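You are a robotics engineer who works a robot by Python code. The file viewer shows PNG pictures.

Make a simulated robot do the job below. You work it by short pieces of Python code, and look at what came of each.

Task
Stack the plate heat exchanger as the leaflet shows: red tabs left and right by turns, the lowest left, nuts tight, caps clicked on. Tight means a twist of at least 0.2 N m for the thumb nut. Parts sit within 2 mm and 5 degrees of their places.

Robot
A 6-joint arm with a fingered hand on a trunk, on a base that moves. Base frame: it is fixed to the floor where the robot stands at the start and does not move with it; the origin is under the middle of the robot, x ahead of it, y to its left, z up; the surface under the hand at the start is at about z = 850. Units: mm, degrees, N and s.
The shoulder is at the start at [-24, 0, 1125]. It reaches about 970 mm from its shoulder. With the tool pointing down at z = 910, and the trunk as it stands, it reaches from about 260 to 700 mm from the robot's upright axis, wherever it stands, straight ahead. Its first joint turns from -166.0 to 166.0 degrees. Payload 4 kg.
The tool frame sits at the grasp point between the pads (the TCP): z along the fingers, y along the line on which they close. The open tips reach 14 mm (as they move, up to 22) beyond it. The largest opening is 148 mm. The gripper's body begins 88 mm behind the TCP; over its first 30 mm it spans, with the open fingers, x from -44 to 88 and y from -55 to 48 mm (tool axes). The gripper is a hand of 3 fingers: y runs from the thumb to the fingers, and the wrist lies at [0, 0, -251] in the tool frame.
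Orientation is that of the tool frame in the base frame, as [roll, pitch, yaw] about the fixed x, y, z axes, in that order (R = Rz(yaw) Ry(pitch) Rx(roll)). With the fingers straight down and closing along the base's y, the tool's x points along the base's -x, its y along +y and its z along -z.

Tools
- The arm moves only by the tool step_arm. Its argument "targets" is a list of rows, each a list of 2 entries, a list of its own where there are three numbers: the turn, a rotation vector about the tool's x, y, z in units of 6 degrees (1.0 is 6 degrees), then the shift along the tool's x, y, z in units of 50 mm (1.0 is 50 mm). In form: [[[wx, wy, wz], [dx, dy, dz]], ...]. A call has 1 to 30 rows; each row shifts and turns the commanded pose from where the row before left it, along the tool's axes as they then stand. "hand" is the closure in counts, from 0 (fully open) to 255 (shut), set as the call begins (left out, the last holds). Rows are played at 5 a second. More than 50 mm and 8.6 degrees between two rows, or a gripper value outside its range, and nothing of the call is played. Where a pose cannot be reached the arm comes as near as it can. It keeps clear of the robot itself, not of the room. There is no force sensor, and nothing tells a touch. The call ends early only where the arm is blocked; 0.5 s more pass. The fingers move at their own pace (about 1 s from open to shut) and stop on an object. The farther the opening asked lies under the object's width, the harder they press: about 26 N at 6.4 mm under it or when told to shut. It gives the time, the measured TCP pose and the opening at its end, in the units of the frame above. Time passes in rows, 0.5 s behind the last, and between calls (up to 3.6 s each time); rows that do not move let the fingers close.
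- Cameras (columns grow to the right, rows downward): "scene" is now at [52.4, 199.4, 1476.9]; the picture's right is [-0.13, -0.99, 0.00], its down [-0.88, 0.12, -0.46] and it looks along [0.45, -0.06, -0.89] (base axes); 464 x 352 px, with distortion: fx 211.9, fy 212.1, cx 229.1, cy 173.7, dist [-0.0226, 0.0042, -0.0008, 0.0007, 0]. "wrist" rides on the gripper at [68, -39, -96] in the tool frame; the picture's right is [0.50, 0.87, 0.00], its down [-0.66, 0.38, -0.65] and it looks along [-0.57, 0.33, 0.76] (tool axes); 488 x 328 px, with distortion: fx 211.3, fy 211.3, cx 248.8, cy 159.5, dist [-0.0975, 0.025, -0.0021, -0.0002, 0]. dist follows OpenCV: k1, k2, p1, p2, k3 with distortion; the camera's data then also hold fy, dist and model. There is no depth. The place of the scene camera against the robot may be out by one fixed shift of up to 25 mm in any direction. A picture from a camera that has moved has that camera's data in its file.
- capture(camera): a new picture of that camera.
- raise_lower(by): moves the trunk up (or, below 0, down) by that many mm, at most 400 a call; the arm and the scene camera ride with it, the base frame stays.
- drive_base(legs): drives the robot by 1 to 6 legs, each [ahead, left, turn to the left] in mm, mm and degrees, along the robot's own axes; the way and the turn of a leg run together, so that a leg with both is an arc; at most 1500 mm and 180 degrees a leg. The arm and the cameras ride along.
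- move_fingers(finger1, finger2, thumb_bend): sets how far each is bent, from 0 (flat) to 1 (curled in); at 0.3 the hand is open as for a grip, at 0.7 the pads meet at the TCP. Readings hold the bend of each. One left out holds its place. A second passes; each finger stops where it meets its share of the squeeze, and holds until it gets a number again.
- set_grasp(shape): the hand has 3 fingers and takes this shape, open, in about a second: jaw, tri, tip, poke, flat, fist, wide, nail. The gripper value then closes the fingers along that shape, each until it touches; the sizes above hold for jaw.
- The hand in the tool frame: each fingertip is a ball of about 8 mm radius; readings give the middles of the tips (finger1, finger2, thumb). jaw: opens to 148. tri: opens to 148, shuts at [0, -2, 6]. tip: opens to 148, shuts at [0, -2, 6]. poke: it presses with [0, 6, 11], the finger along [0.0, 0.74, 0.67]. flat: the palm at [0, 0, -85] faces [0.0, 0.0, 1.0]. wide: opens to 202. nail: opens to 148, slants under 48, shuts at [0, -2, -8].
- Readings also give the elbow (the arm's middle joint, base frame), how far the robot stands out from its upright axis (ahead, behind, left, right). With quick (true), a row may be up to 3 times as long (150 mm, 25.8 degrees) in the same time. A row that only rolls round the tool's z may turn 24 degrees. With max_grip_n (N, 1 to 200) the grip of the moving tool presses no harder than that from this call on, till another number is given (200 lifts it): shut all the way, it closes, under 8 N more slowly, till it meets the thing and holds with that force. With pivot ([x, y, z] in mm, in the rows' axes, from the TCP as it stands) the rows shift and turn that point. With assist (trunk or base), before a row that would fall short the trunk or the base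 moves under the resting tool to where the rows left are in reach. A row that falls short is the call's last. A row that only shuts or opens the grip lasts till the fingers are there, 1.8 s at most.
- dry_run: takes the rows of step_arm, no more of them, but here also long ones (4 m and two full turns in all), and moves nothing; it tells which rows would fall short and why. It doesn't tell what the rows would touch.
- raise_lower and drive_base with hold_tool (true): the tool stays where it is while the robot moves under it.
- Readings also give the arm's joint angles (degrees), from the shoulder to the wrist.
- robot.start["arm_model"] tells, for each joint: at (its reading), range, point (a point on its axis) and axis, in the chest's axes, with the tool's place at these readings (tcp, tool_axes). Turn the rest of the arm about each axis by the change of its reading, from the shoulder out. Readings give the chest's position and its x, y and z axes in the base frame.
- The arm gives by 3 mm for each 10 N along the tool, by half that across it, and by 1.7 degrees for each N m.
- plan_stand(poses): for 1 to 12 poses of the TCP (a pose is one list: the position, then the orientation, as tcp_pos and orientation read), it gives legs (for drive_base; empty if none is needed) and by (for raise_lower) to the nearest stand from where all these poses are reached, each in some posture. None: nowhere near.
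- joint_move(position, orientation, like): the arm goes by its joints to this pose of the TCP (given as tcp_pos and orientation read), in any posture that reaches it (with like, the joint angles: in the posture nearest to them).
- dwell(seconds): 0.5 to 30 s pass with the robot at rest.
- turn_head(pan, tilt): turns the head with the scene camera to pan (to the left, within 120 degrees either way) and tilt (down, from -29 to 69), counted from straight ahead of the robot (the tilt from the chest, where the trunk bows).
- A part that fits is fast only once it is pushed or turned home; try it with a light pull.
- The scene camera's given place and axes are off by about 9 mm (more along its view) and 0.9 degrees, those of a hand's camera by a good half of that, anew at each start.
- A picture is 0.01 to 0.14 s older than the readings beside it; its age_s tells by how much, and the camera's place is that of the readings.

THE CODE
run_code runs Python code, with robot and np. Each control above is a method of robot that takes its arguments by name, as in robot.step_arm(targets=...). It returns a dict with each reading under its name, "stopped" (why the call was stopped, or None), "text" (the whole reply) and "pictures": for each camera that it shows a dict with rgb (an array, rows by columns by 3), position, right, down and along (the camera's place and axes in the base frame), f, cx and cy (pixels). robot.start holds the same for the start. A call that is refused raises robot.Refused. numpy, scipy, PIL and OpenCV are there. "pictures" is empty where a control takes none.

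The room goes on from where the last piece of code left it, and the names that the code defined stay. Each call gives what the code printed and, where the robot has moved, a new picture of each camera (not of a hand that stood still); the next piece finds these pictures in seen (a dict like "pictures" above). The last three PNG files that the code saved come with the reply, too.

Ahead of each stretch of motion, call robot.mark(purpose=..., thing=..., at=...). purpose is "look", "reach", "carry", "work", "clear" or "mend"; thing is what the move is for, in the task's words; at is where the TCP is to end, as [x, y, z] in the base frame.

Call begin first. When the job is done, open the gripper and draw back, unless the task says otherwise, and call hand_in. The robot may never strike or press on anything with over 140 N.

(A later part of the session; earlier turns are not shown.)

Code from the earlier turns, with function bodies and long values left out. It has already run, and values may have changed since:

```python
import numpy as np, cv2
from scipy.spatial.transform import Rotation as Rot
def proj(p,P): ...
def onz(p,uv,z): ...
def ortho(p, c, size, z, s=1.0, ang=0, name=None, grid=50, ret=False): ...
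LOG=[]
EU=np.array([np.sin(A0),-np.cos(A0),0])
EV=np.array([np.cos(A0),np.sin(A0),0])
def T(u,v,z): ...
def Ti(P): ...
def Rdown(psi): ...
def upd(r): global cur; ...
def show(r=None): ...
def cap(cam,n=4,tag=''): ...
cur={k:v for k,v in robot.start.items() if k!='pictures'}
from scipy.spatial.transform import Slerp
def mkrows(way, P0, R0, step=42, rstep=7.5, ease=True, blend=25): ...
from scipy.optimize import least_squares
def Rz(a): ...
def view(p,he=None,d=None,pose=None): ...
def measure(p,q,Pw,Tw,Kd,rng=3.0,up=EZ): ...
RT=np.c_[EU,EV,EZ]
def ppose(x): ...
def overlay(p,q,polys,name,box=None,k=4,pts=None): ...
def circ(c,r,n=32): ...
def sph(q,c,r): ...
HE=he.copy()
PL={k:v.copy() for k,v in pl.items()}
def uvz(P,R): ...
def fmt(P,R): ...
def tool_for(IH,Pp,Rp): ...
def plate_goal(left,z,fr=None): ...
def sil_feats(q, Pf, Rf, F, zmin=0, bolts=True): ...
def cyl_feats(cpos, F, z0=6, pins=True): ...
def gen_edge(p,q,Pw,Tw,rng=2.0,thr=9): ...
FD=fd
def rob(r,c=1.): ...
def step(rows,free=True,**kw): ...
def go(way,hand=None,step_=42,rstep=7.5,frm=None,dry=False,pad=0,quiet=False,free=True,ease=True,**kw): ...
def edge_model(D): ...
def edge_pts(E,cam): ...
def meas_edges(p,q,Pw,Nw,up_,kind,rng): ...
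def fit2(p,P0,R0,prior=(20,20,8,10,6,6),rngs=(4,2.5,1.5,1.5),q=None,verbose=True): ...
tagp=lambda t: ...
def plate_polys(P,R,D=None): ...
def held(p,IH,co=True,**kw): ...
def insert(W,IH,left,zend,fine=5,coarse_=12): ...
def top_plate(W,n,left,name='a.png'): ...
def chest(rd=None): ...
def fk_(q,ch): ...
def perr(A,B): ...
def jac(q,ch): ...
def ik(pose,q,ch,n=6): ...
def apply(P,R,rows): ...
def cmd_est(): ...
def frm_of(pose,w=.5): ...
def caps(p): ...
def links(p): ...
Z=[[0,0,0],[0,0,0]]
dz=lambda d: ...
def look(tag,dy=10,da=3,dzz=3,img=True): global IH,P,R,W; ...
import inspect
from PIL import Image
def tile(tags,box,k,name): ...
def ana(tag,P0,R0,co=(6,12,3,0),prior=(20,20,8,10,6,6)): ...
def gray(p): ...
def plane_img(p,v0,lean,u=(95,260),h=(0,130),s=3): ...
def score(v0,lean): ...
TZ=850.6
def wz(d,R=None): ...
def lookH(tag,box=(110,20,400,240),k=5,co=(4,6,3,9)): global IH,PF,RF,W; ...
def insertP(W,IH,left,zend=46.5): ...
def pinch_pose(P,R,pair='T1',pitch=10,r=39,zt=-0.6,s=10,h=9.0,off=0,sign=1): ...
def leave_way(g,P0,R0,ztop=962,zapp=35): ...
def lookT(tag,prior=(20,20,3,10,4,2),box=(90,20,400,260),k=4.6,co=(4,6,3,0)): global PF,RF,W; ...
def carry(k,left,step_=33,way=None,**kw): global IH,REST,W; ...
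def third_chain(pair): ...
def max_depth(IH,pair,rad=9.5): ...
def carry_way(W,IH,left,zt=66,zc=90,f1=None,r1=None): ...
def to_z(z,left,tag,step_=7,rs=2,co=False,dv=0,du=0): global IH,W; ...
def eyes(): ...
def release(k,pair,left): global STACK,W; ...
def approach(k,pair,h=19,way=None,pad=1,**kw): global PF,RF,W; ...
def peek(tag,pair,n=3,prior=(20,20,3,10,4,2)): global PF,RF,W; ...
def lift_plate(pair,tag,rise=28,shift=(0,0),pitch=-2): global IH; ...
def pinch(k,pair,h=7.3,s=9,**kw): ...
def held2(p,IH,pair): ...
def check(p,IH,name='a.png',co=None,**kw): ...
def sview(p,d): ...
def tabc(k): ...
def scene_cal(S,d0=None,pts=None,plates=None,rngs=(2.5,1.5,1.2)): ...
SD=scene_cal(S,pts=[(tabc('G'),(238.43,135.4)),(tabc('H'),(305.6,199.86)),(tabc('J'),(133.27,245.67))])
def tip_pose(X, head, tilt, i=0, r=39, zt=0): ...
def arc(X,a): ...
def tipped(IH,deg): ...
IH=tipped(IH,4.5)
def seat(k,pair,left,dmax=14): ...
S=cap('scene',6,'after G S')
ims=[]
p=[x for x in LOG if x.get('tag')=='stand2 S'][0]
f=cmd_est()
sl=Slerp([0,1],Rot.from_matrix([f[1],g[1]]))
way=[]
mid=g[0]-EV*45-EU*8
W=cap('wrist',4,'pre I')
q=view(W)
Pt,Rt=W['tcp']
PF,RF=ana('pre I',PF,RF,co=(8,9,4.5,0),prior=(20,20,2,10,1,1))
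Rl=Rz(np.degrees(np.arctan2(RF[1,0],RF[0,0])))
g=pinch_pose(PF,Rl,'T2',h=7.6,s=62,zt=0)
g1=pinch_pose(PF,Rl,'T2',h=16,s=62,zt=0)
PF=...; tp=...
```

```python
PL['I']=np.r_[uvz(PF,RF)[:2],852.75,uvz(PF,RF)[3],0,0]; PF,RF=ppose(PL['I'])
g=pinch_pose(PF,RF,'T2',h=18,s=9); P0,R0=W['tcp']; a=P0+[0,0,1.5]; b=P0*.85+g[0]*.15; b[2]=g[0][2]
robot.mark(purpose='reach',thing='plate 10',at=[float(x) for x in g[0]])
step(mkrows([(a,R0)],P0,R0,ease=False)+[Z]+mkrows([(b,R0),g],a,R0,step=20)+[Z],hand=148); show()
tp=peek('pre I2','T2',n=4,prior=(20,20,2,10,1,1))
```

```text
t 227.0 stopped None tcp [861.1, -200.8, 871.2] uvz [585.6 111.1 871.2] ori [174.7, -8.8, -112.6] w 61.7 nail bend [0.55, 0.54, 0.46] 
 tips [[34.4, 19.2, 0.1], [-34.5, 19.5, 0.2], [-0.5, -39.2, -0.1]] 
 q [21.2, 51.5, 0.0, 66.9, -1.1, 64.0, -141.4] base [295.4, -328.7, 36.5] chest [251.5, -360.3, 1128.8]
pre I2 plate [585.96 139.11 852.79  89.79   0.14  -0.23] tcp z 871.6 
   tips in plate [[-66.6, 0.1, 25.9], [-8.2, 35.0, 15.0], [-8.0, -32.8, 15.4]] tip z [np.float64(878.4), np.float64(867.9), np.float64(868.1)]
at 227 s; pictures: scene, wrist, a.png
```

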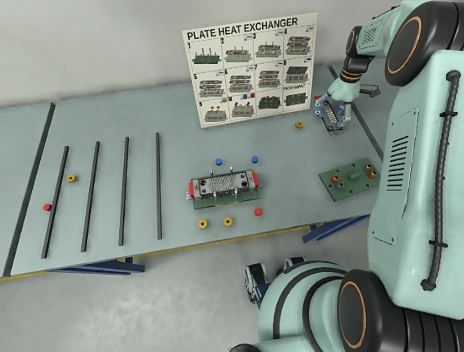

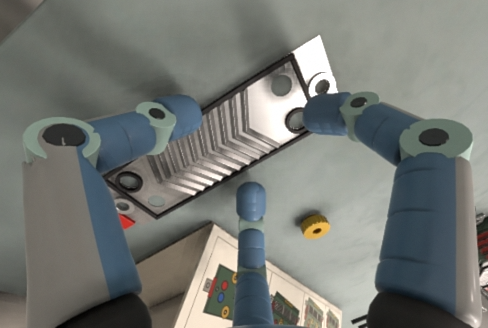

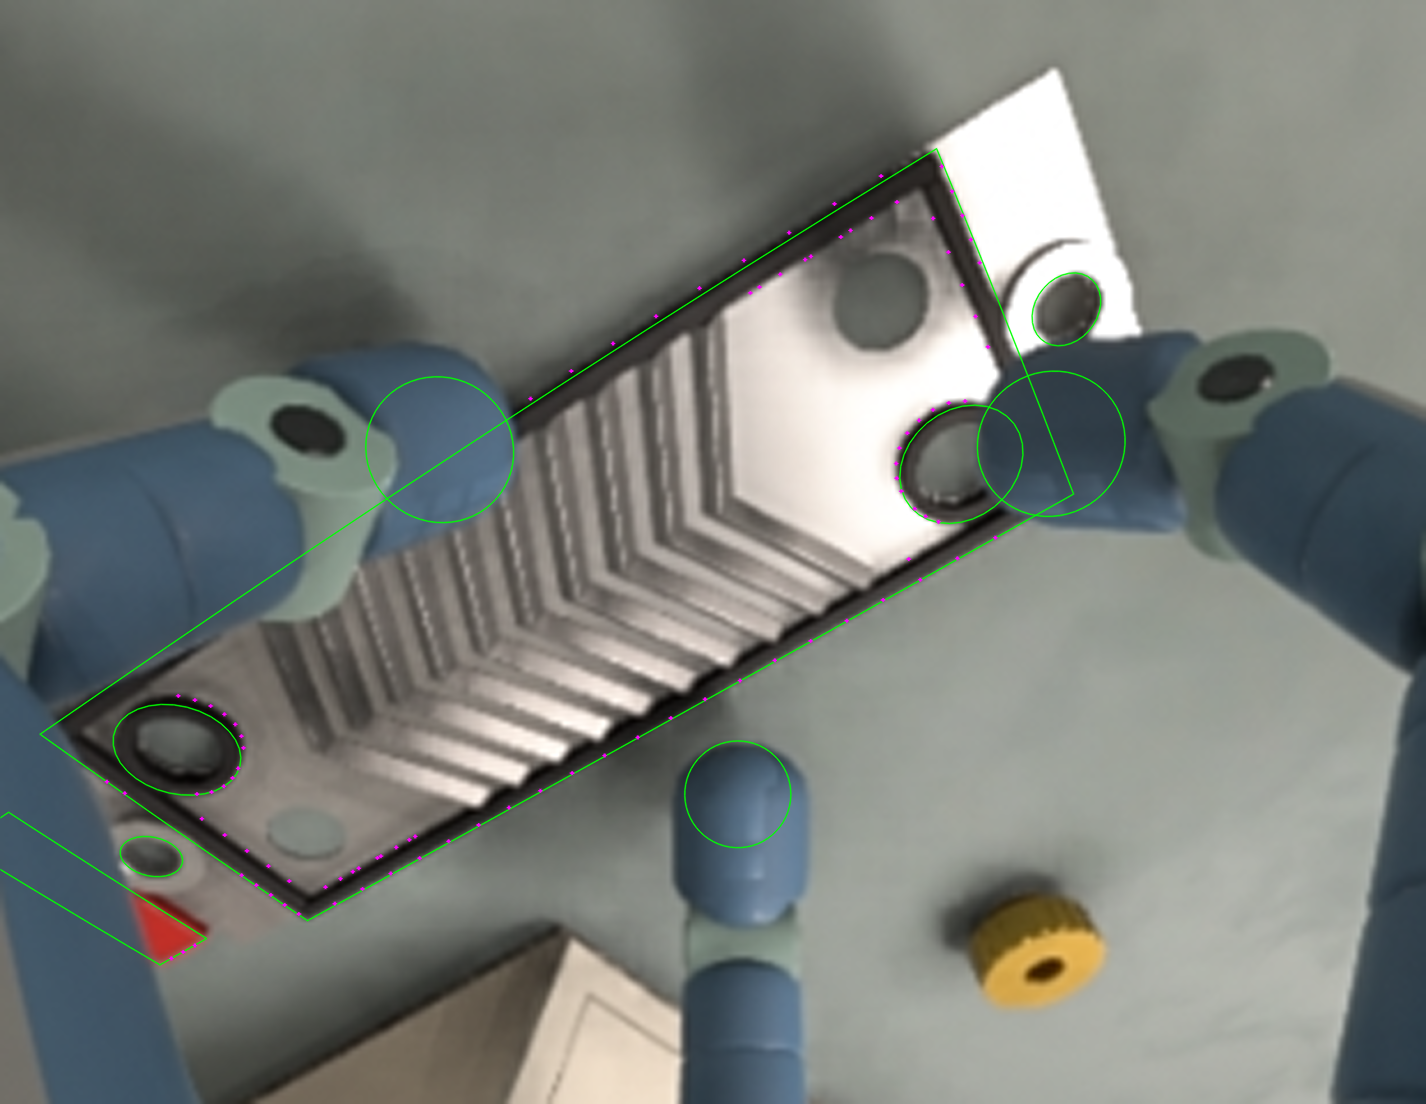

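```python
pinch('I','T2',rise=30,pitch=-2,shift=(0,-22))
```

```text
touch I plate [585.5  138.98 853.6   89.83  -0.04  -0.34] tcp z 863.5 
   tips in plate [[-67.0, -0.6, 16.7], [-8.2, 33.7, 6.4], [-9.8, -32.7, 7.2]] tip z [np.float64(869.9), np.float64(859.9), np.float64(860.8)]
goal z 861.2
grip I plate [585.11 135.96 852.7   91.65   0.13  -0.2 ] tcp z 860.2 
   tips in plate [[-40.6, 0.7, 17.0], [-10.4, 32.7, 7.0], [-10.9, -27.9, 7.7]] tip z [np.float64(869.6), np.float64(859.8), np.float64(860.3)]
hold I plate [584.81 134.68 852.98  93.89   0.04  -0.2 ] tcp z 856.4 
   tips in plate [[-45.2, 0.9, 18.4], [-8.7, 31.4, 5.8], [-8.7, -32.3, 6.3]] tip z [np.float64(871.2), np.float64(858.7), np.float64(859.2)]
every row is in reach
t 231.1 stopped None tcp [839.6, -216.3, 883.4] uvz [585.   84.6 883.4] ori [-178.7, 1.8, -108.9] w 46.7 nail bend [0.69, 0.57, 0.44] 
 tips [[19.7, 10.9, -11.2], [-31.5, 20.0, -5.6], [-0.1, -35.6, -5.8]] 
 q [24.3, 39.9, 0.0, 88.5, 6.0, 42.7, -153.1] base [295.4, -328.7, 36.5] chest [251.4, -360.2, 1128.8]
lift I plate [581.5  111.85 884.63  93.59  -1.    -5.42] tcp z 884.3 
   tips in plate [[-49.5, -2.1, 14.7], [-10.4, 31.8, 7.4], [-9.3, -32.1, 6.7]] tip z [np.float64(894.6), np.float64(890.5), np.float64(890.9)]
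lift I [('F', 390, 60.6, -47.9), ('T', 127, 55.3, -18.0)]
at 231 s; pictures: scene, wrist, a.png
```

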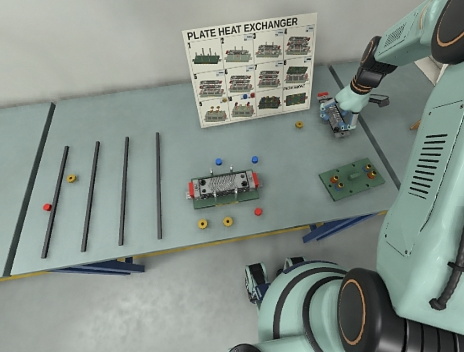

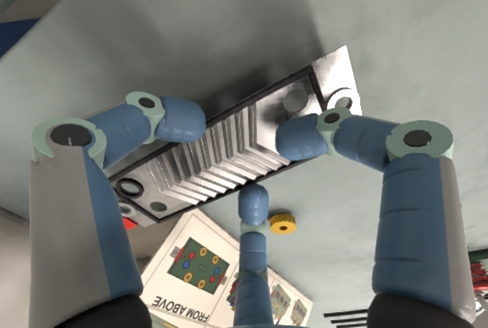

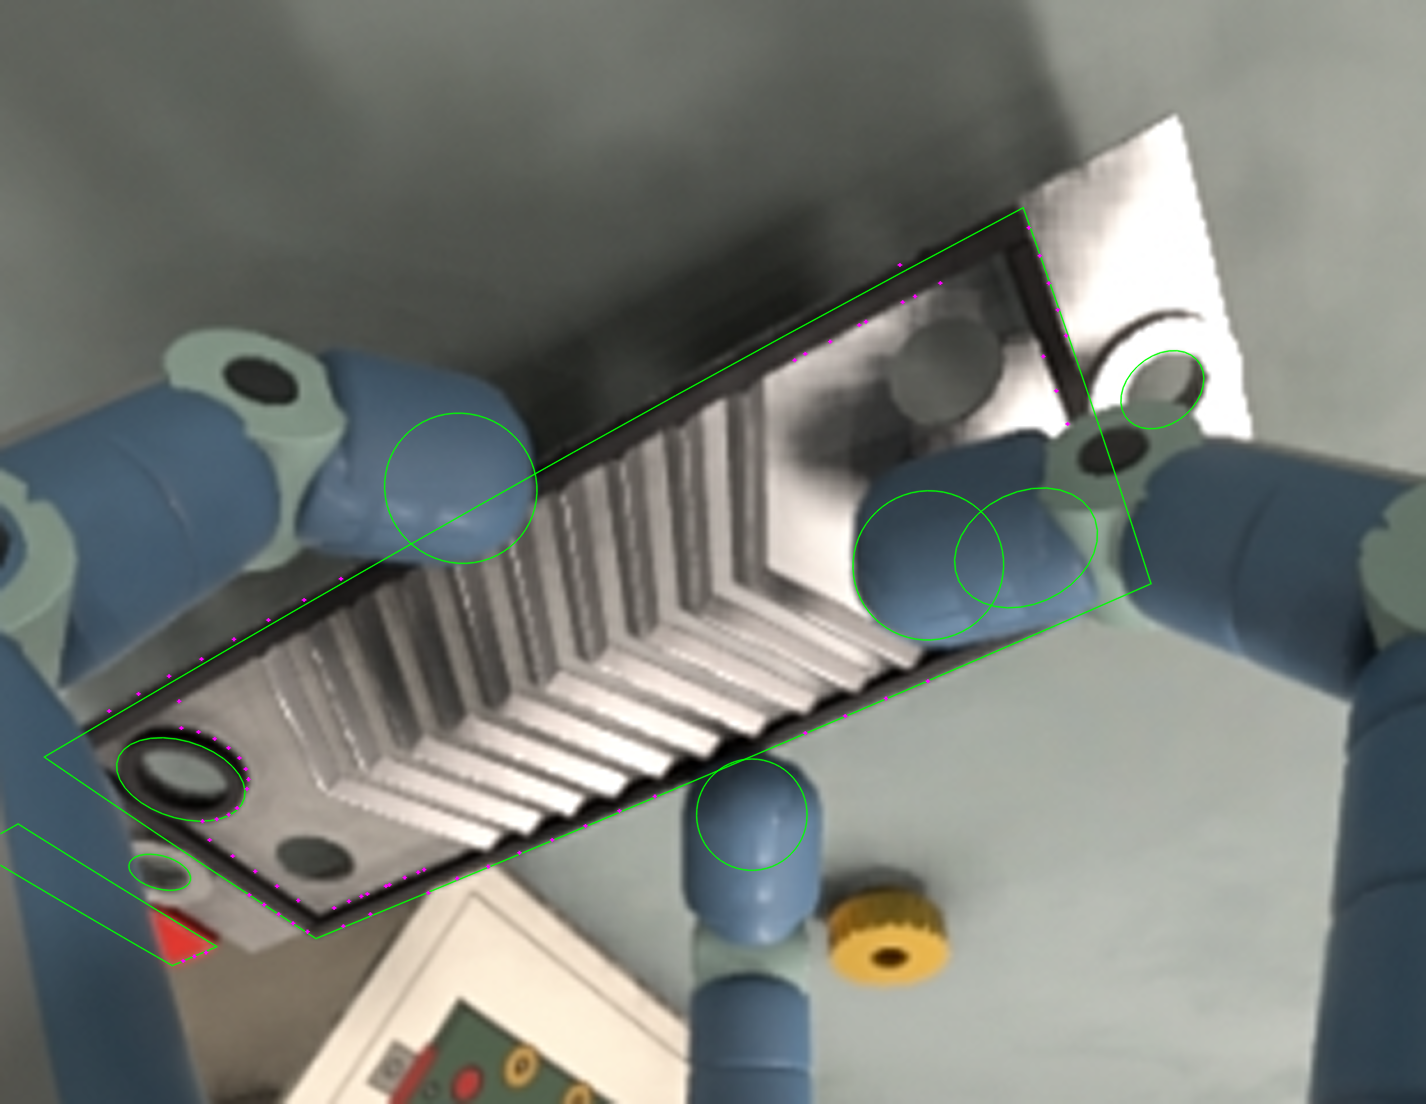

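```python
IH=tipped(IH,5)
Pt,Rt=W['tcp']; P,R=Pt+Rt@IH[0],Rt@IH[1]; Pg,Rg=plate_goal(False,68); sl=Slerp([0,1],Rot.from_matrix([R,Rg])); zc=864.2+90
pts=[(T(566,78,910),.13),(T(480,25,zc-12),.38),(T(380,-15,zc),.6),(np.r_[(Pg+EU*20+EV*7)[:2],zc],1),(np.r_[Pg[:2],zc-9],1),(Pg,1)]
way=[tool_for(IH,X,sl(f).as_matrix()) for X,f in pts]
carry('I',False,way=way)
```

```text
20 every row is in reach
t 235.5 stopped None tcp [420.8, 38.9, 933.7] uvz [129.1 -96.3 933.7] ori [-179.6, 1.5, 158.1] w 46.7 nail bend [0.69, 0.57, 0.44] 
 tips [[19.7, 10.9, -11.2], [-31.9, 19.1, -5.2], [-0.1, -35.6, -5.8]] 
 q [-34.8, 17.9, 0.0, 122.2, -10.3, 34.6, 11.4] base [295.5, -328.7, 36.5] chest [251.7, -360.3, 1128.8]
 err uvz [2.34 1.75 1.2 ] rot [0.03 0.5  0.13]
fit2 n 90 inl 85 med 0.1 d [-0.   -0.01  0.01  0.02 -0.01  0.01] sd [0.05 0.08 0.13 0.07 0.12 0.1 ]
in hand [ -25.    -12.93    2.25 -149.17    1.26    4.27] tips in plate [[-51.5, -2.7, 9.6], [-11.0, 30.9, 7.3], [-10.3, -32.4, 6.6]]
loc d [ 0.69 -0.15  0.14  0.03 -0.04  0.02] sd [0.36 0.14 0.69 0.12 0.12 0.1 ] {'fr': (5, 0.08), 'cyl': (13, 0.12)}
plate in frame [ 2.94  2.31 67.87] holes off L [ 3.03  2.71 71.73] R [ 2.85  1.91 64.01] roll 0.84
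I at tips [('F', 111, 43.1, -18.8), ('F', 345, 60.6, -47.9), ('T', 110, 55.3, -17.8)]
at 236 s; pictures: scene, wrist, a.png
```

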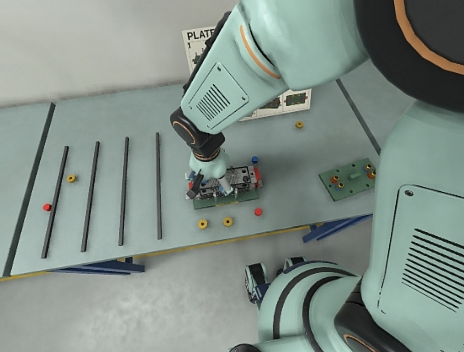

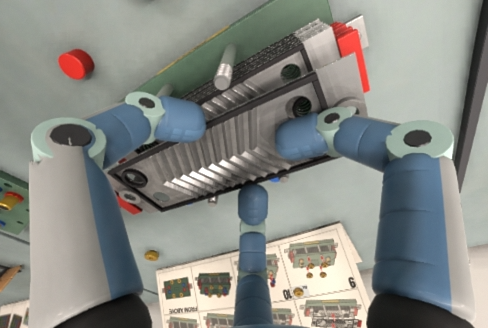

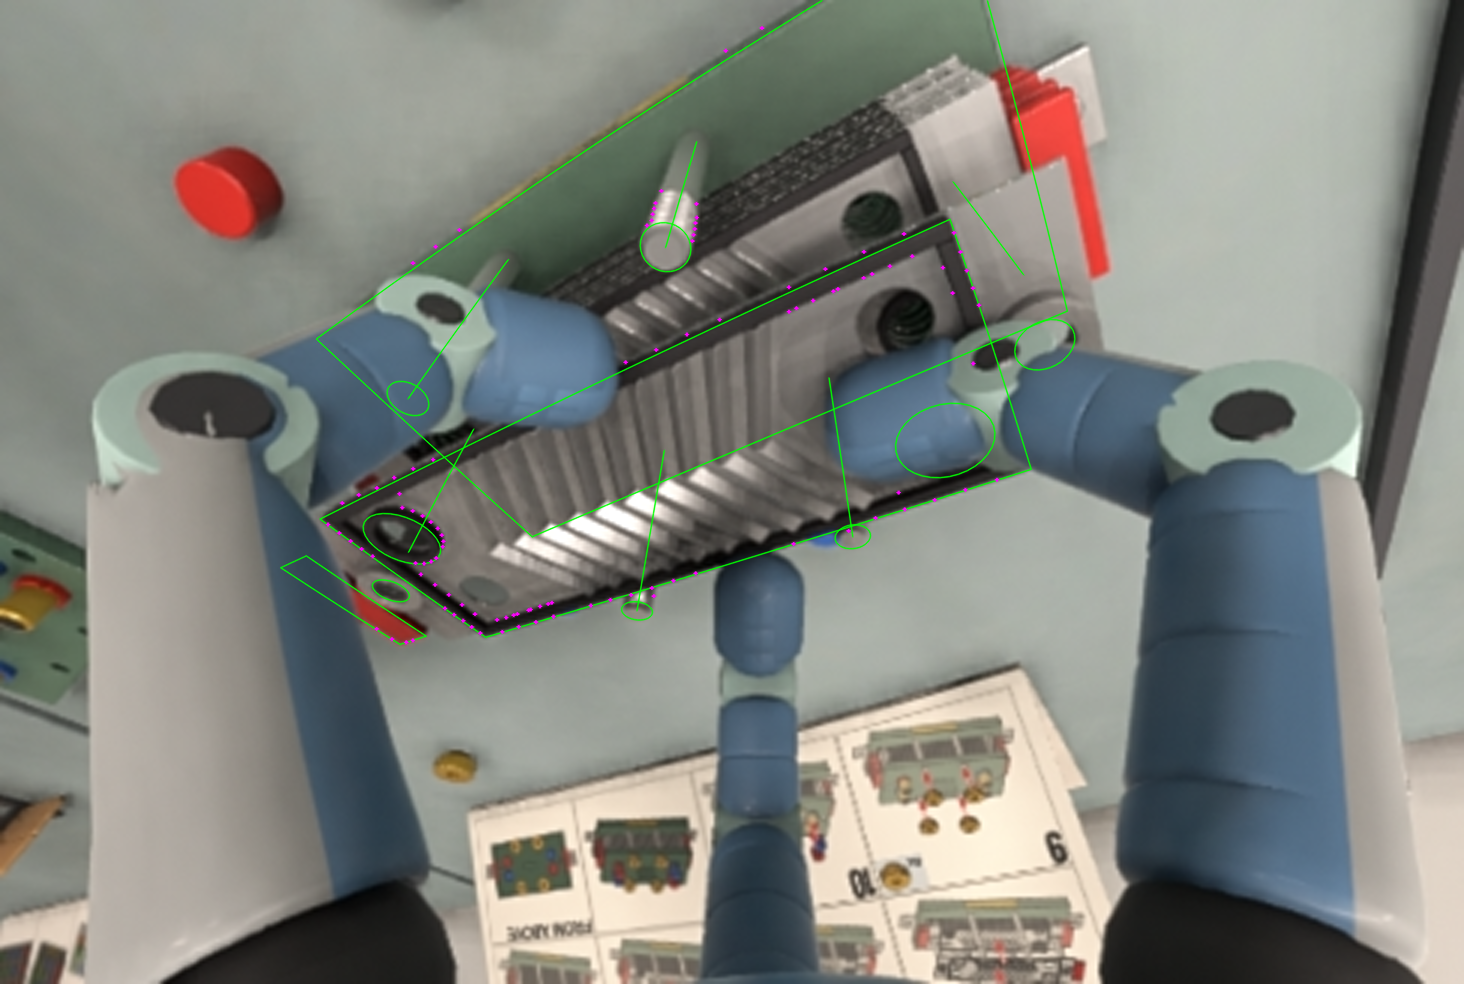

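```python
to_z(59.5,False,'I at 59',du=.2,dv=.1); hs=eyes()
if min(h[2] for h in hs)>57 and max(abs(h[1]) for h in hs)<1.6: seat('I','T2',False,dmax=8)
```

```text
236.5 [[19.7, 10.9, -11.2], [-31.9, 19.1, -5.2], [-0.1, -35.6, -5.8]]
fit2 n 82 inl 79 med 0.1 d [-0.  0.  0. -0. -0. -0.] sd [0.05 0.09 0.13 0.07 0.13 0.1 ]
in hand [ -24.99  -12.96    2.25 -149.17    1.29    4.32] tips in plate [[-51.5, -2.6, 9.5], [-11.0, 30.9, 7.3], [-10.3, -32.4, 6.6]]
loc d [-0.19  0.72 -0.16 -0.02  0.04 -0.06] sd [0.29 0.16 0.69 0.12 0.12 0.11] {'fr': (4, 0.19), 'cyl': (8, 0.42)}
plate in frame [-1.77 -0.18 59.74] holes off L [-1.77  0.35 59.68] R [-1.77 -0.71 59.8 ] roll 0.01
chain in plate [[-51.5, -2.6, 9.5], [-73.6, -3.5, 15.6], [-93.1, -4.7, 43.5]] max pin height 8.5
237.4 [[19.7, 10.9, -11.2], [-31.9, 19.1, -5.2], [-0.1, -35.6, -5.8]]
fit2 n 72 inl 68 med 0.07 d [-0. -0.  0.  0. -0.  0.] sd [0.05 0.09 0.13 0.08 0.13 0.1 ]
in hand [ -24.9   -12.75    2.12 -149.23    1.42    4.23] tips in plate [[-51.3, -2.7, 9.5], [-10.8, 30.8, 7.3], [-10.2, -32.5, 6.4]]
loc d [-0.01 -0.45  0.18  0.05 -0.03  0.06] sd [0.26 0.09 0.68 0.12 0.12 0.08] {'fr': (4, 0.24), 'cyl': (26, 0.13)}
plate in frame [ 1.13  0.17 46.03] holes off L [ 1.13 -0.23 46.02] R [ 1.13  0.58 46.05] roll 0.08
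t 238.7 stopped None tcp [419.0, 39.1, 909.4] uvz [127.9 -97.6 909.4] ori [-178.9, 4.3, 158.5] w 37.9 fingers bend [0.69, 0.55, 0.45] 
 tips [[19.7, 10.9, -11.2], [-33.2, 19.2, 1.0], [-0.2, -38.4, -4.1]] 
 q [-36.5, 21.3, 0.0, 122.4, -16.5, 32.6, 18.3] base [295.4, -328.7, 36.5] chest [251.5, -360.2, 1128.8]
loc d [-0.2  -0.83  0.26  0.04 -0.05  0.05] sd [0.24 0.09 0.68 0.12 0.12 0.08] {'fr': (4, 0.23), 'cyl': (22, 0.15)}
fit2 n 71 inl 70 med 0.07 d [ 1.14  0.4   0.99  0.03 -0.12 -0.19] sd [0.05 0.1  0.17 0.08 0.14 0.13]
plate in frame [ 1.14  0.4  38.84] holes off L [ 1.14  0.36 38.57] R [ 1.14  0.44 39.11] roll 0.12
at 239 s; pictures: scene, wrist, a.png
```

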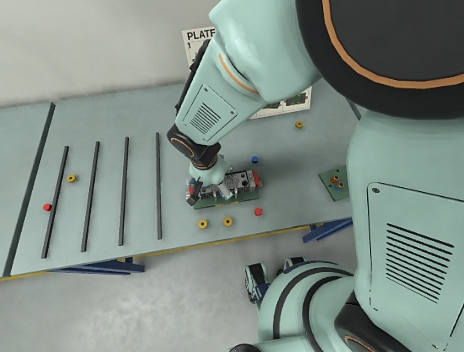

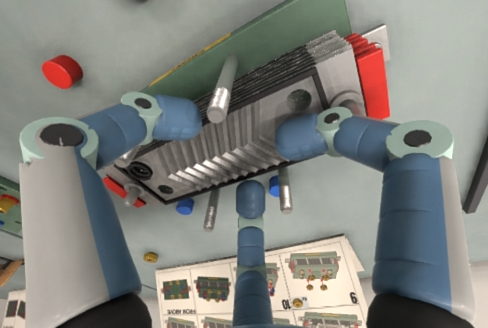

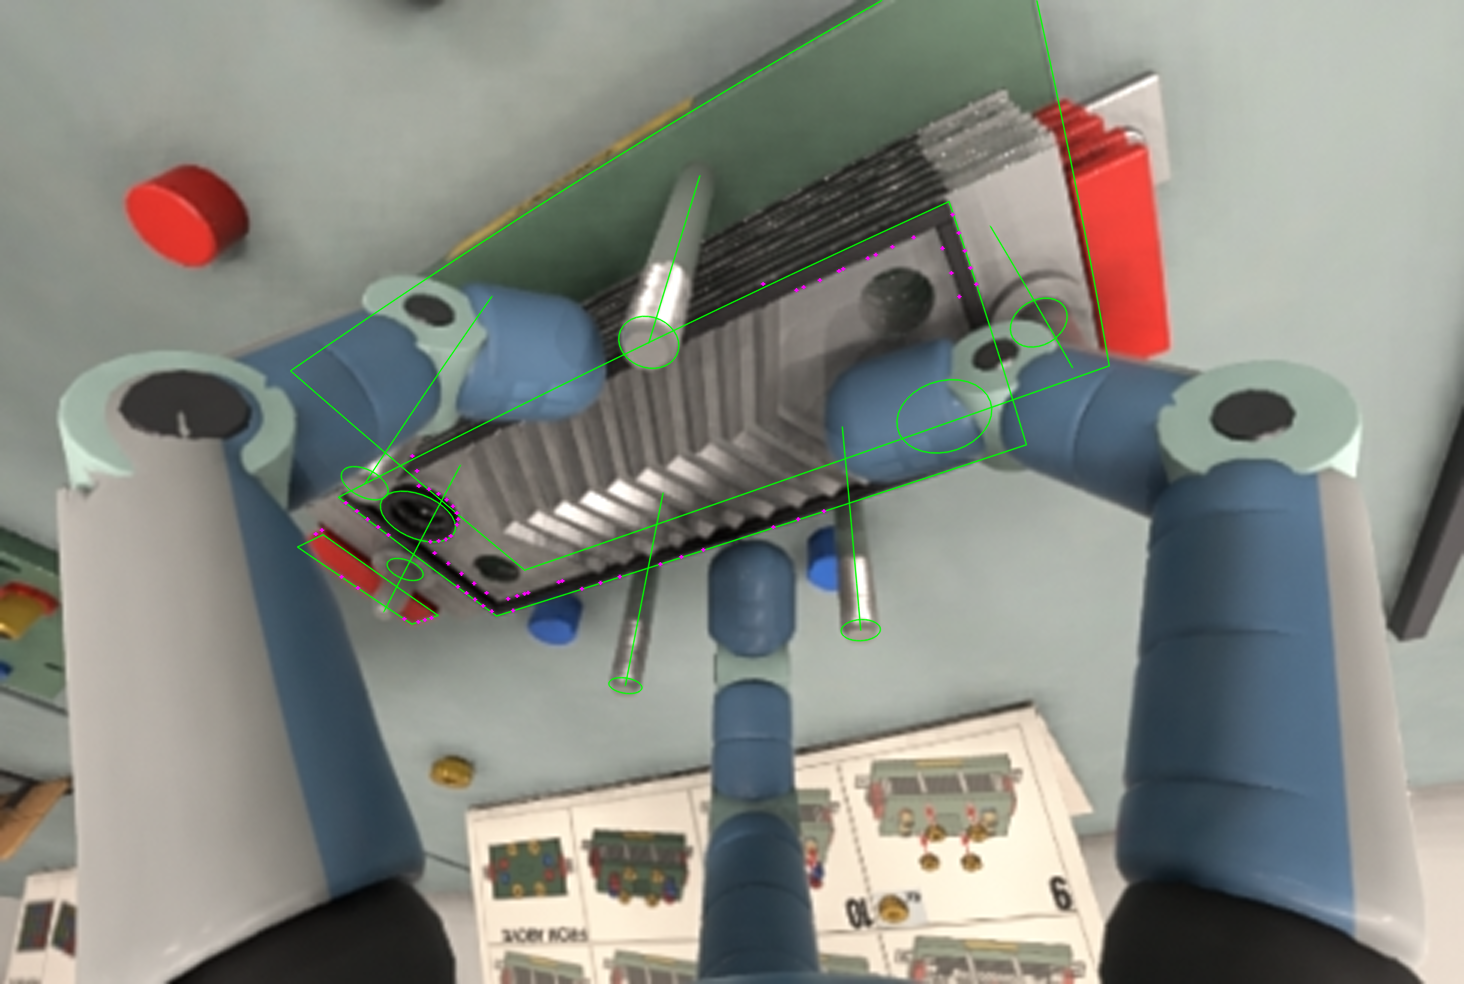

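```python
def crop(t,box,k): return np.array(Image.fromarray(tagp(t)['rgb']).crop(box).resize(((box[2]-box[0])*k,(box[3]-box[1])*k),Image.BICUBIC))
Image.fromarray(np.vstack([crop('pre H',(150,200,350,320),7),crop('lift H',(150,185,350,305),7)])).save('a.png')
Image.fromarray(np.hstack([crop('G at tips',(180,245,260,315),9),crop('J at tips',(180,235,260,305),9)])).save('b.png')
Image.fromarray(np.hstack([crop('after G S',(310,150,400,210),8),crop('stand2 S',(310,150,400,210),8)])).save('c.png')
```

```text
at 239 s; pictures: a.png, b.png, c.png
```

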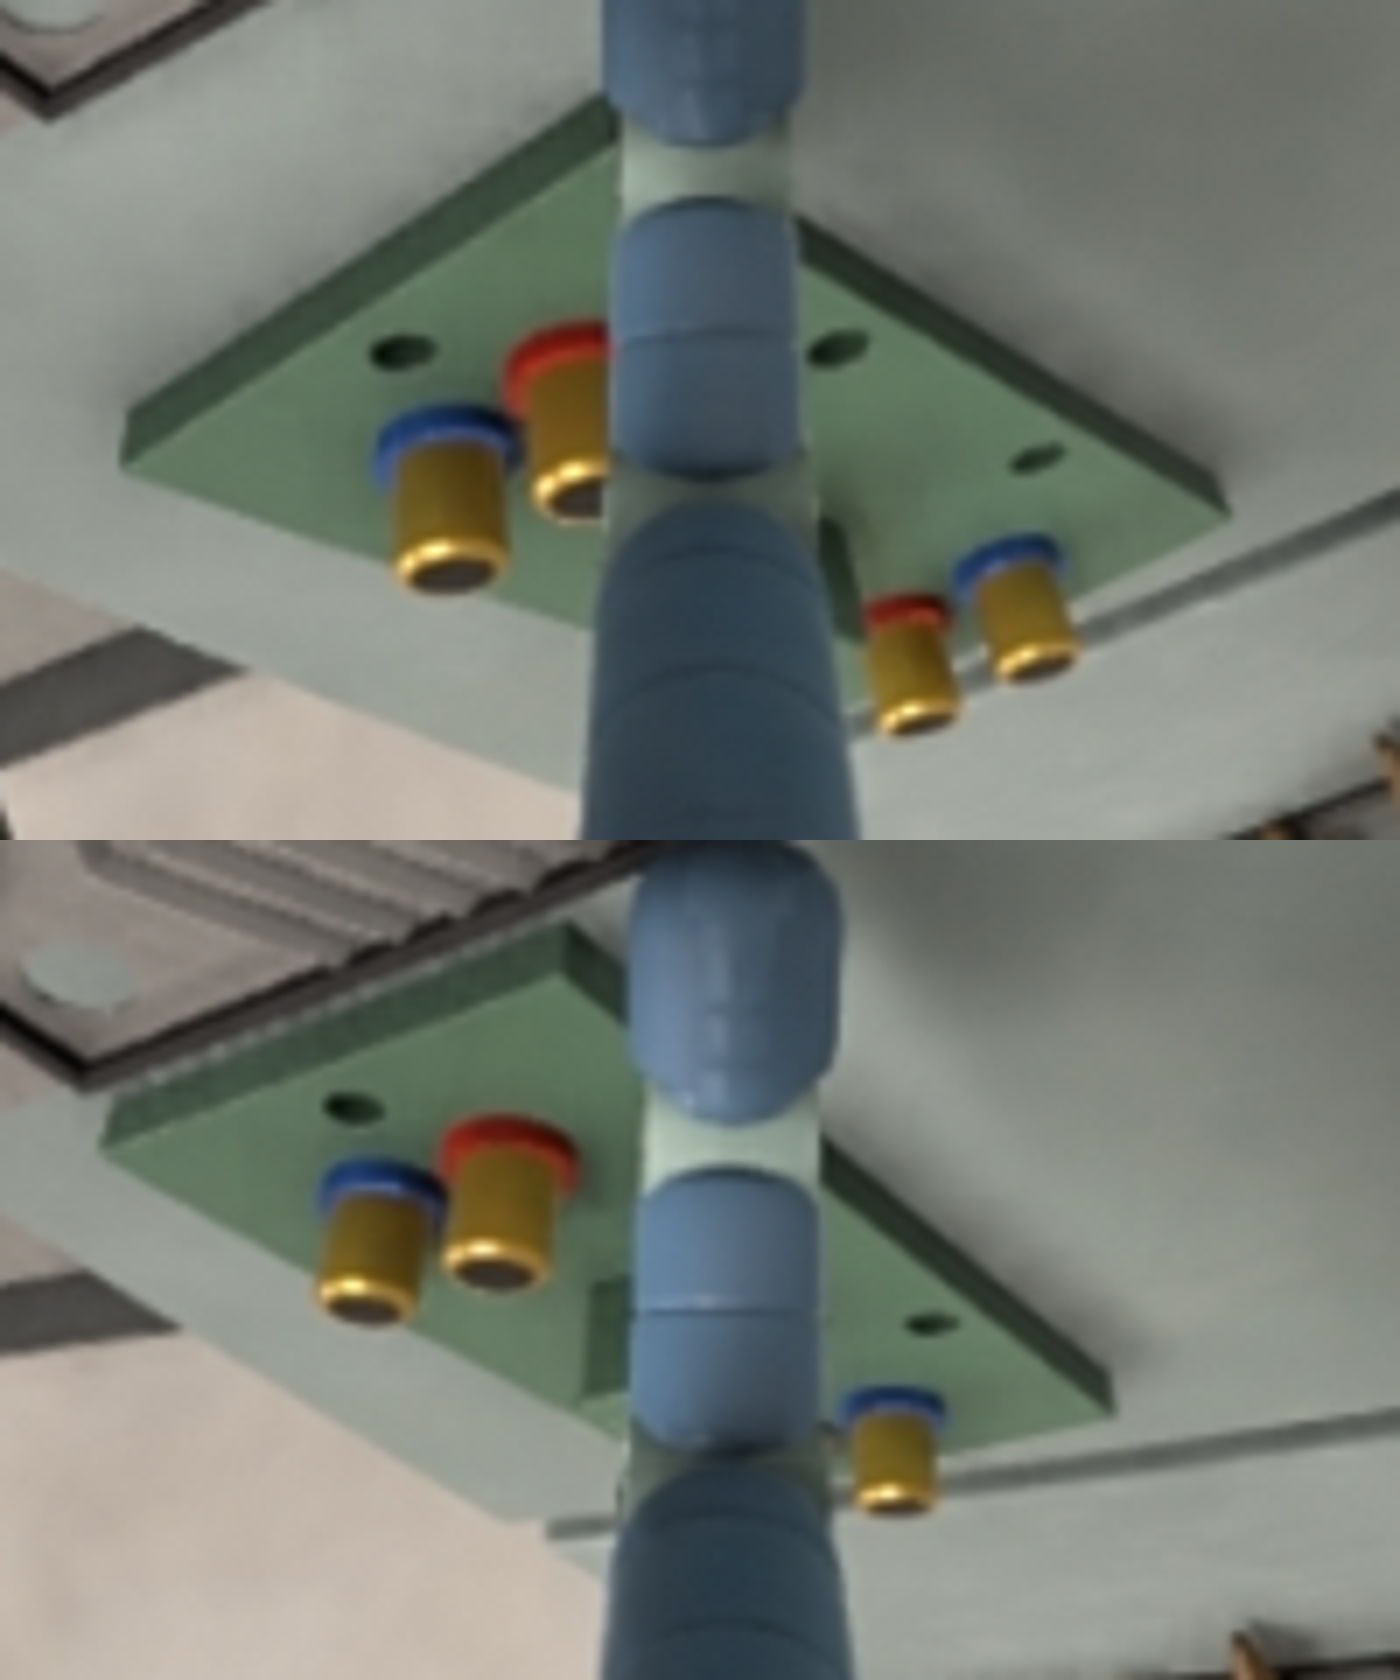

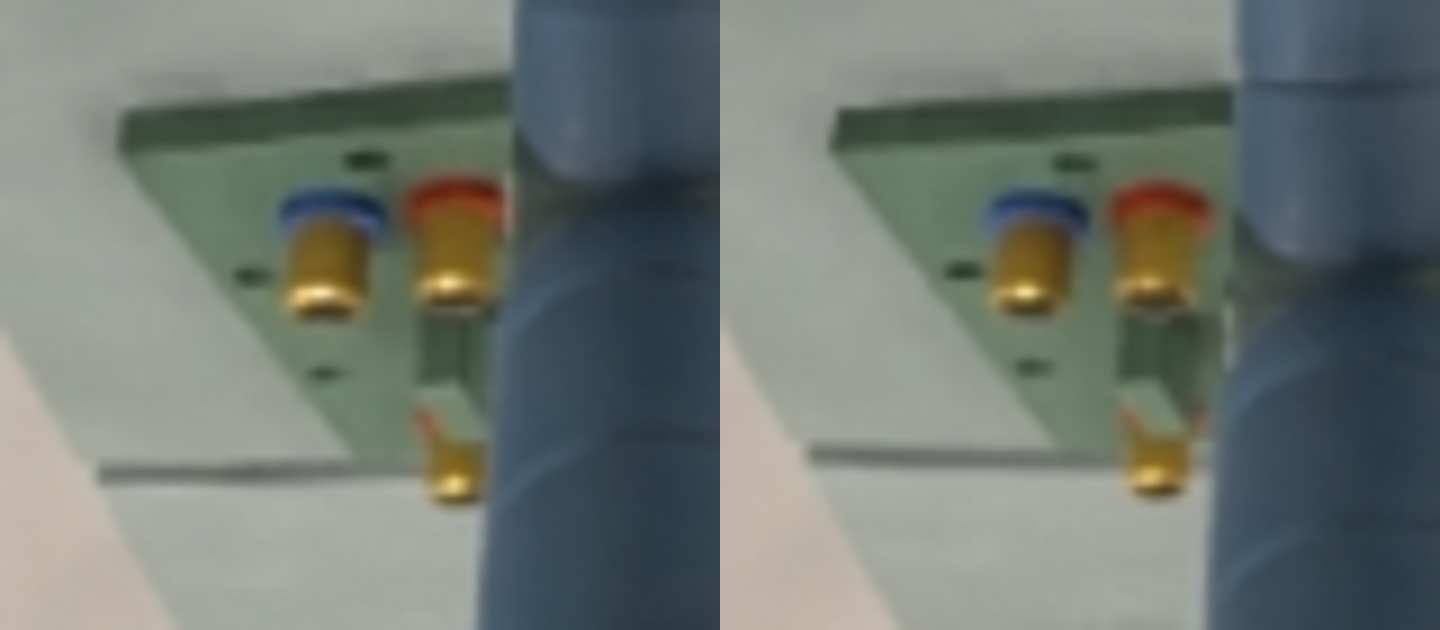

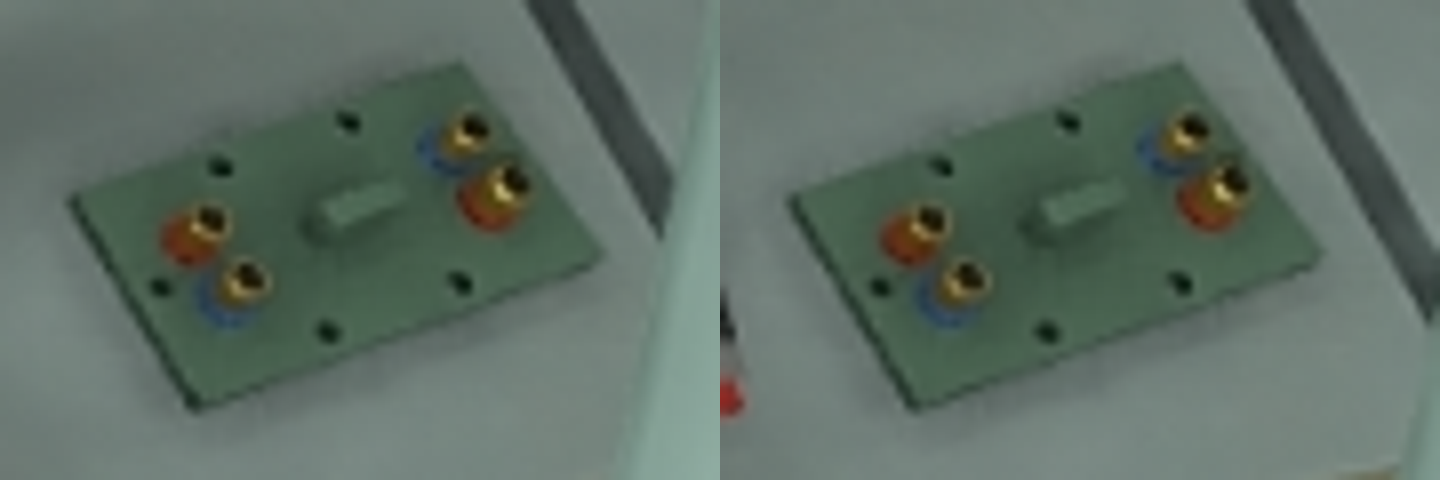

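```python
def px(b,k,X,Y): return (b[0]+(X+.5)/k-.5,b[1]+(Y+.5)/k-.5)
CD=dict(a=100,b=50,t=8,c=60,d=13,ph=22,hx=15,hy=7,hh=25)
def cp(n,D):
    a,b,t,c,d,ph,hx,hy,hh=[D[k] for k in 'a b t c d ph hx hy hh'.split()]; k,sx,sy=n
    return np.array({'top':(sx*a,sy*b,0),'bot':(sx*a,sy*b,-t),'pin':(sx*81,0,0),'bolt':(sx*30,sy*38,0),'port':(sx*c,sy*d,ph),'h0':(sx*hx,sy*hy,0),'h1':(sx*hx,sy*hy,hh)}[k],float)
OB=[('pre H',(150,200),7,[(('top',-1,-1),121,464),(('bot',-1,-1),128,413),(('top',1,1),1231,516),(('bot',1,1),1219,477),(('pin',-1,0),403,351),(('bolt',-1,1),838,348),(('bolt',1,1),1037,459),(('port',-1,-1),452,573),(('port',1,-1),920,722),(('port',1,1),1038,667)]),
('lift H',(150,185),7,[(('top',-1,-1),100,306),(('top',-1,1),562,132),(('bot',-1,1),566,81),(('top',1,1),1114,573),(('pin',-1,0),353,269),(('bolt',1,1),931,484),(('port',-1,-1),366,467),(('port',-1,1),495,432),(('port',1,1),896,665),(('h0',-1,-1),590,448),(('h1',-1,-1),580,565)]),
('G at tips',(180,245),9,[(('top',-1,-1),118,152),(('pin',-1,0),366,161),(('bolt',-1,-1),253,276),(('bolt',1,-1),323,374),(('port',-1,-1),324,308),(('port',-1,1),453,298),(('port',1,-1),454,494),(('h1',-1,-1),417,388),(('h1',-1,1),462,384)]),
('after G S',(310,150),8,[(('top',-1,1),76,195),(('top',1,1),461,61),(('top',1,-1),606,253),(('top',-1,-1),203,409),(('bolt',-1,1),221,166),(('bolt',1,1),349,121),(('bolt',-1,-1),329,332),(('bolt',1,-1),461,283),(('pin',-1,0),161,287),(('port',-1,1),211,217),(('port',-1,-1),249,275),(('port',1,1),475,128),(('port',1,-1),514,179),(('h1',-1,1),323,202),(('h1',-1,-1),338,226),(('h1',1,-1),411,199),(('h1',1,1),396,177)])]
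keys=list(CD)
def res(x):
    D=dict(zip(keys,x[3:12])); P,R=T(x[0],x[1],TZ+D['t']),RT@Rz(x[2]); r=[]
    for i,(t,b,k,L) in enumerate(OB):
        p=tagp(t); d=x[12+6*i:18+6*i]; q=sview(p,SD+d) if t.endswith('S') else view(p,HE,d)
        r+=list(d/([.7,.7,.7,.12,.12,.12] if not t.endswith('S') else [10,10,10,1,1,1]))
        for n,X,Y in L: r+=list((proj(q,P+R@cp(n,D))-px(b,k,X,Y))/.3)
    return np.array(r)
s=least_squares(res,np.r_[575,-130,10,list(CD.values()),np.zeros(24)],loss='soft_l1'); x=s.x
CD=dict(zip(keys,x[3:12])); CV=np.array([x[0],x[1],TZ+CD['t'],x[2],0,0]); print(CV.round(1),{k:round(v,1) for k,v in CD.items()},np.abs(s.fun).mean(), np.sqrt(np.diag(np.linalg.inv(s.jac.T@s.jac)))[:12].round(1))
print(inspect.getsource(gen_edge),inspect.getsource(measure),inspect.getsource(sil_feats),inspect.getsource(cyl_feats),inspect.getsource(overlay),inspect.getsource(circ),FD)
```

```text
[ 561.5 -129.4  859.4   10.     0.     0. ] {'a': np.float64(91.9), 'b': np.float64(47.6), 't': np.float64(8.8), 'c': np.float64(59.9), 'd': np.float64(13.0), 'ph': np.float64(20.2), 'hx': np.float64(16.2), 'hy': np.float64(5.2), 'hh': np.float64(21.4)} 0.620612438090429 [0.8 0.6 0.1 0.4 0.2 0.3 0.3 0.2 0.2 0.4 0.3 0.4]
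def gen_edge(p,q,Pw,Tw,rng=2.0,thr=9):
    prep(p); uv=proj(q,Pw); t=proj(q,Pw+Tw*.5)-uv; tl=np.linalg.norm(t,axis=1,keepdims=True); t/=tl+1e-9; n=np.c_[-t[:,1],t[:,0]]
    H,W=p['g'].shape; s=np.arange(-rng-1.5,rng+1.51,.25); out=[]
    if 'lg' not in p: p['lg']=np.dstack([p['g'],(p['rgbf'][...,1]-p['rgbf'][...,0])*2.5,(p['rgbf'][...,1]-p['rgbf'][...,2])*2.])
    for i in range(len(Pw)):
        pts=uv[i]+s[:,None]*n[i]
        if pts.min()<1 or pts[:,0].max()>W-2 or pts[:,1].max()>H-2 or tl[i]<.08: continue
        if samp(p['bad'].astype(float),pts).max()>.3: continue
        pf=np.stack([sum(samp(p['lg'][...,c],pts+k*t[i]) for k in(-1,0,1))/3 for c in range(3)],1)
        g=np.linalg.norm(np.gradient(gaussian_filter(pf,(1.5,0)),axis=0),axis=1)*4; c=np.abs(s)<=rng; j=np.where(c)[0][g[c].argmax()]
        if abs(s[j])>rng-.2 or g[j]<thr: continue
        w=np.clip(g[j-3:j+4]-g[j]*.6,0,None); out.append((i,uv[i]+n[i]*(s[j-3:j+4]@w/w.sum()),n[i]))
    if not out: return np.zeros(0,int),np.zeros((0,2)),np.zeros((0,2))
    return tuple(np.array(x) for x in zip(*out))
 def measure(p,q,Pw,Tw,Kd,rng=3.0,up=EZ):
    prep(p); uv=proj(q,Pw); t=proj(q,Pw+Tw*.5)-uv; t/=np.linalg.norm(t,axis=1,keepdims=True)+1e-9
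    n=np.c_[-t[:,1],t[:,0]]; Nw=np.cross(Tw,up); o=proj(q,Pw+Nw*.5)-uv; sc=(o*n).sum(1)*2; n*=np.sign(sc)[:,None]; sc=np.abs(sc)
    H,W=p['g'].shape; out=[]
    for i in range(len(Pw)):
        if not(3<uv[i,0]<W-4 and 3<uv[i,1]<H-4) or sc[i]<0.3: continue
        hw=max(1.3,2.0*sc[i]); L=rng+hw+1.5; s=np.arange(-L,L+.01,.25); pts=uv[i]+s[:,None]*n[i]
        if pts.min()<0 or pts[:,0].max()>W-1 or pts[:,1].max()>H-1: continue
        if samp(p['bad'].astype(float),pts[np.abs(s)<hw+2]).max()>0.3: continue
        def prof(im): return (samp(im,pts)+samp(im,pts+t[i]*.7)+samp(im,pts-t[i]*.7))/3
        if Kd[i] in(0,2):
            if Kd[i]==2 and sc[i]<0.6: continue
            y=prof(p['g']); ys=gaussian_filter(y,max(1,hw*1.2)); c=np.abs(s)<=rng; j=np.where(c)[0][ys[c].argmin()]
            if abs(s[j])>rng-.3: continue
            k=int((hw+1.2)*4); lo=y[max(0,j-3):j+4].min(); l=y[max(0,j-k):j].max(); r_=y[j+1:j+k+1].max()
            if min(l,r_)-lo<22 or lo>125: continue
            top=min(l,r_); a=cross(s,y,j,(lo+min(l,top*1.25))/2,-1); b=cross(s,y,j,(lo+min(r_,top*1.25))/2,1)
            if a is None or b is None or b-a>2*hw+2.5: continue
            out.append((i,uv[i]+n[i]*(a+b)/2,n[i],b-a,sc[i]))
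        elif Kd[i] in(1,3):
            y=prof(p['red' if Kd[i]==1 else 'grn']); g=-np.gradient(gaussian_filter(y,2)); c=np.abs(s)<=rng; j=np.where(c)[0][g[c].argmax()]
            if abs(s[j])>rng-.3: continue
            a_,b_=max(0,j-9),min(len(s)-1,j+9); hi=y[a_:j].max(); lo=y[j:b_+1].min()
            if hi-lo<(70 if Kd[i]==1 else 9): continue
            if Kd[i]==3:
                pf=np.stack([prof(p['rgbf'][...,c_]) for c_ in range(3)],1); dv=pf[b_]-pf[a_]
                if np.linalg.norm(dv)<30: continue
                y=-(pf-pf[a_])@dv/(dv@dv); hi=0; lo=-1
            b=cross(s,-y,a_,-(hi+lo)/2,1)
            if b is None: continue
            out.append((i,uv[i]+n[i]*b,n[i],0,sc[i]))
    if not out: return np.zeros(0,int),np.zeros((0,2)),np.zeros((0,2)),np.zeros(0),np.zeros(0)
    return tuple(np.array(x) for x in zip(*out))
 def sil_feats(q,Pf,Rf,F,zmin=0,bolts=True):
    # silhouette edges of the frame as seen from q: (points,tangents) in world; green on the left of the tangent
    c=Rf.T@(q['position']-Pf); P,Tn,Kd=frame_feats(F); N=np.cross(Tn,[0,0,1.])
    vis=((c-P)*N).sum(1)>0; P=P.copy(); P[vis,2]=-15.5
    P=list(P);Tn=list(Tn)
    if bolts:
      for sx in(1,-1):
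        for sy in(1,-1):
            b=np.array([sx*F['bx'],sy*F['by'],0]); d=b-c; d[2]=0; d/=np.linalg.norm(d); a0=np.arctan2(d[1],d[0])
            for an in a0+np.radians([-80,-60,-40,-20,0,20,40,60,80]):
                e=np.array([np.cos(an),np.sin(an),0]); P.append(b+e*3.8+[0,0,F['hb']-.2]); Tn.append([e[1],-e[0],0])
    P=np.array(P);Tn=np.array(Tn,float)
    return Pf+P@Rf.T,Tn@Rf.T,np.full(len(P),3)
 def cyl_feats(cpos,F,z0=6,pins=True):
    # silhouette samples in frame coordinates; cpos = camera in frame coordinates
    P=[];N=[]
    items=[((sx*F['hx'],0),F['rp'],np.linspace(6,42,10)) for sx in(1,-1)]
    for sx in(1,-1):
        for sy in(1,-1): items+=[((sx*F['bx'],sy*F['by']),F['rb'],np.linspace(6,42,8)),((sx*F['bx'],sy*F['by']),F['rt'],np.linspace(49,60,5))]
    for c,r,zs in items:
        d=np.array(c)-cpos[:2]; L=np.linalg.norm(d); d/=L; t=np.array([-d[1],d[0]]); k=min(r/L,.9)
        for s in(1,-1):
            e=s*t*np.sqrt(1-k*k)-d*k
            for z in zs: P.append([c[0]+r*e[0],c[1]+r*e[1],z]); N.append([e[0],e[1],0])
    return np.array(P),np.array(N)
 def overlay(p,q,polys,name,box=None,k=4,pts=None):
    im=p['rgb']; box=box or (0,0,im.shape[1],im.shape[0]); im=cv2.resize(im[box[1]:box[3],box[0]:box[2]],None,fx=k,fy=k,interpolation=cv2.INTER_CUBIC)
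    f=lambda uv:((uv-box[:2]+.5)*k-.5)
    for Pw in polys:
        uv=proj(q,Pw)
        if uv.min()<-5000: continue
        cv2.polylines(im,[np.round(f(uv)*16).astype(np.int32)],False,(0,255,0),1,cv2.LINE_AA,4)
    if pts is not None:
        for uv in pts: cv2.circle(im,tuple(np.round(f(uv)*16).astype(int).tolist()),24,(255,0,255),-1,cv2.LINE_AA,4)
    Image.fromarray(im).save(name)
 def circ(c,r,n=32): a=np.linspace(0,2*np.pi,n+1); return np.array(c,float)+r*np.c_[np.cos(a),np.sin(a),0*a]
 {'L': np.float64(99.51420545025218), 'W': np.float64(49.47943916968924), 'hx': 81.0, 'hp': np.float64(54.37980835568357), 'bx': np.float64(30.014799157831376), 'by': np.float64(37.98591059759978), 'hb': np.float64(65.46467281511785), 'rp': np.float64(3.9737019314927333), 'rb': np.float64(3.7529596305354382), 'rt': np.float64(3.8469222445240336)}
at 239 s; pictures: none, as the robot has not moved
```

```python
STACK=40
Pc,Rc=ppose(CV); Rt=Rdown(37+CV[3]); g=(Pc-Rt@[0,-3.6,0]+[0,0,52],Rt); f=cmd_est()
way=leave_way(g,*f,ztop=962,zapp=20)
robot.mark(purpose='reach',thing='cover',at=[float(x) for x in g[0]])
go(way,frm=f,dry=True); go(way,frm=f,hand=148,max_grip_n=200)
upd(robot.set_grasp(shape='jaw')); show()
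W=cap('wrist',4,'pre cover'); q=view(W)
def cover_polys(P,R,D=None):
    D=D or CD; o=[np.array([[sx*D['a'],sy*D['b'],z] for sx,sy in((1,1),(1,-1),(-1,-1),(-1,1),(1,1))]) for z in (0,)]
    o+=[circ((sx*81,0,0),4.8) for sx in(1,-1)]+[circ((sx*30,sy*38,0),4.8) for sx in(1,-1) for sy in(1,-1)]+[circ((sx*D['c'],sy*D['d'],D['ph']),6) for sx in(1,-1) for sy in(1,-1)]
    o+=[np.array([[sx*D['hx'],sy*D['hy'],z] for sx,sy in((1,1),(1,-1),(-1,-1),(-1,1),(1,1))]) for z in (0,D['hh'])]
    return [P+x@R.T for x in o]
overlay(W,q,cover_polys(Pc,Rc),'a.png',k=3)
```

```text
13 every row is in reach
t 241.7 stopped None tcp [658.1, -323.5, 910.8] uvz [ 561.4 -124.9  910.8] ori [179.7, -0.2, 136.9] w 62.7 nail bend [0.54, 0.54, 0.47] 
 tips [[33.8, 20.1, 0.9], [-34.3, 20.6, 1.0], [-0.5, -39.0, 0.0]] 
 q [34.1, 17.9, 0.0, 128.4, 9.7, 27.7, -53.0] base [295.4, -328.7, 36.5] chest [251.6, -360.3, 1128.8]
 err uvz [ 0.53  0.95 -0.59] rot [ 0.36 -0.06 -0.1 ]
t 242.6 stopped None tcp [657.9, -323.0, 910.9] uvz [ 560.9 -124.8  910.9] ori [179.7, 0.0, 136.8] w 140.9 jaw bend [0.31, 0.31, 0.32] 
 tips [[69.8, 40.7, 6.3], [-69.0, 39.8, 6.3], [-1.0, -81.9, 6.1]] 
 q [33.9, 17.8, 0.0, 128.5, 9.4, 27.5, -52.5] base [295.4, -328.7, 36.5] chest [251.5, -360.2, 1128.8]
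at 243 s; pictures: scene, wrist, a.png
```

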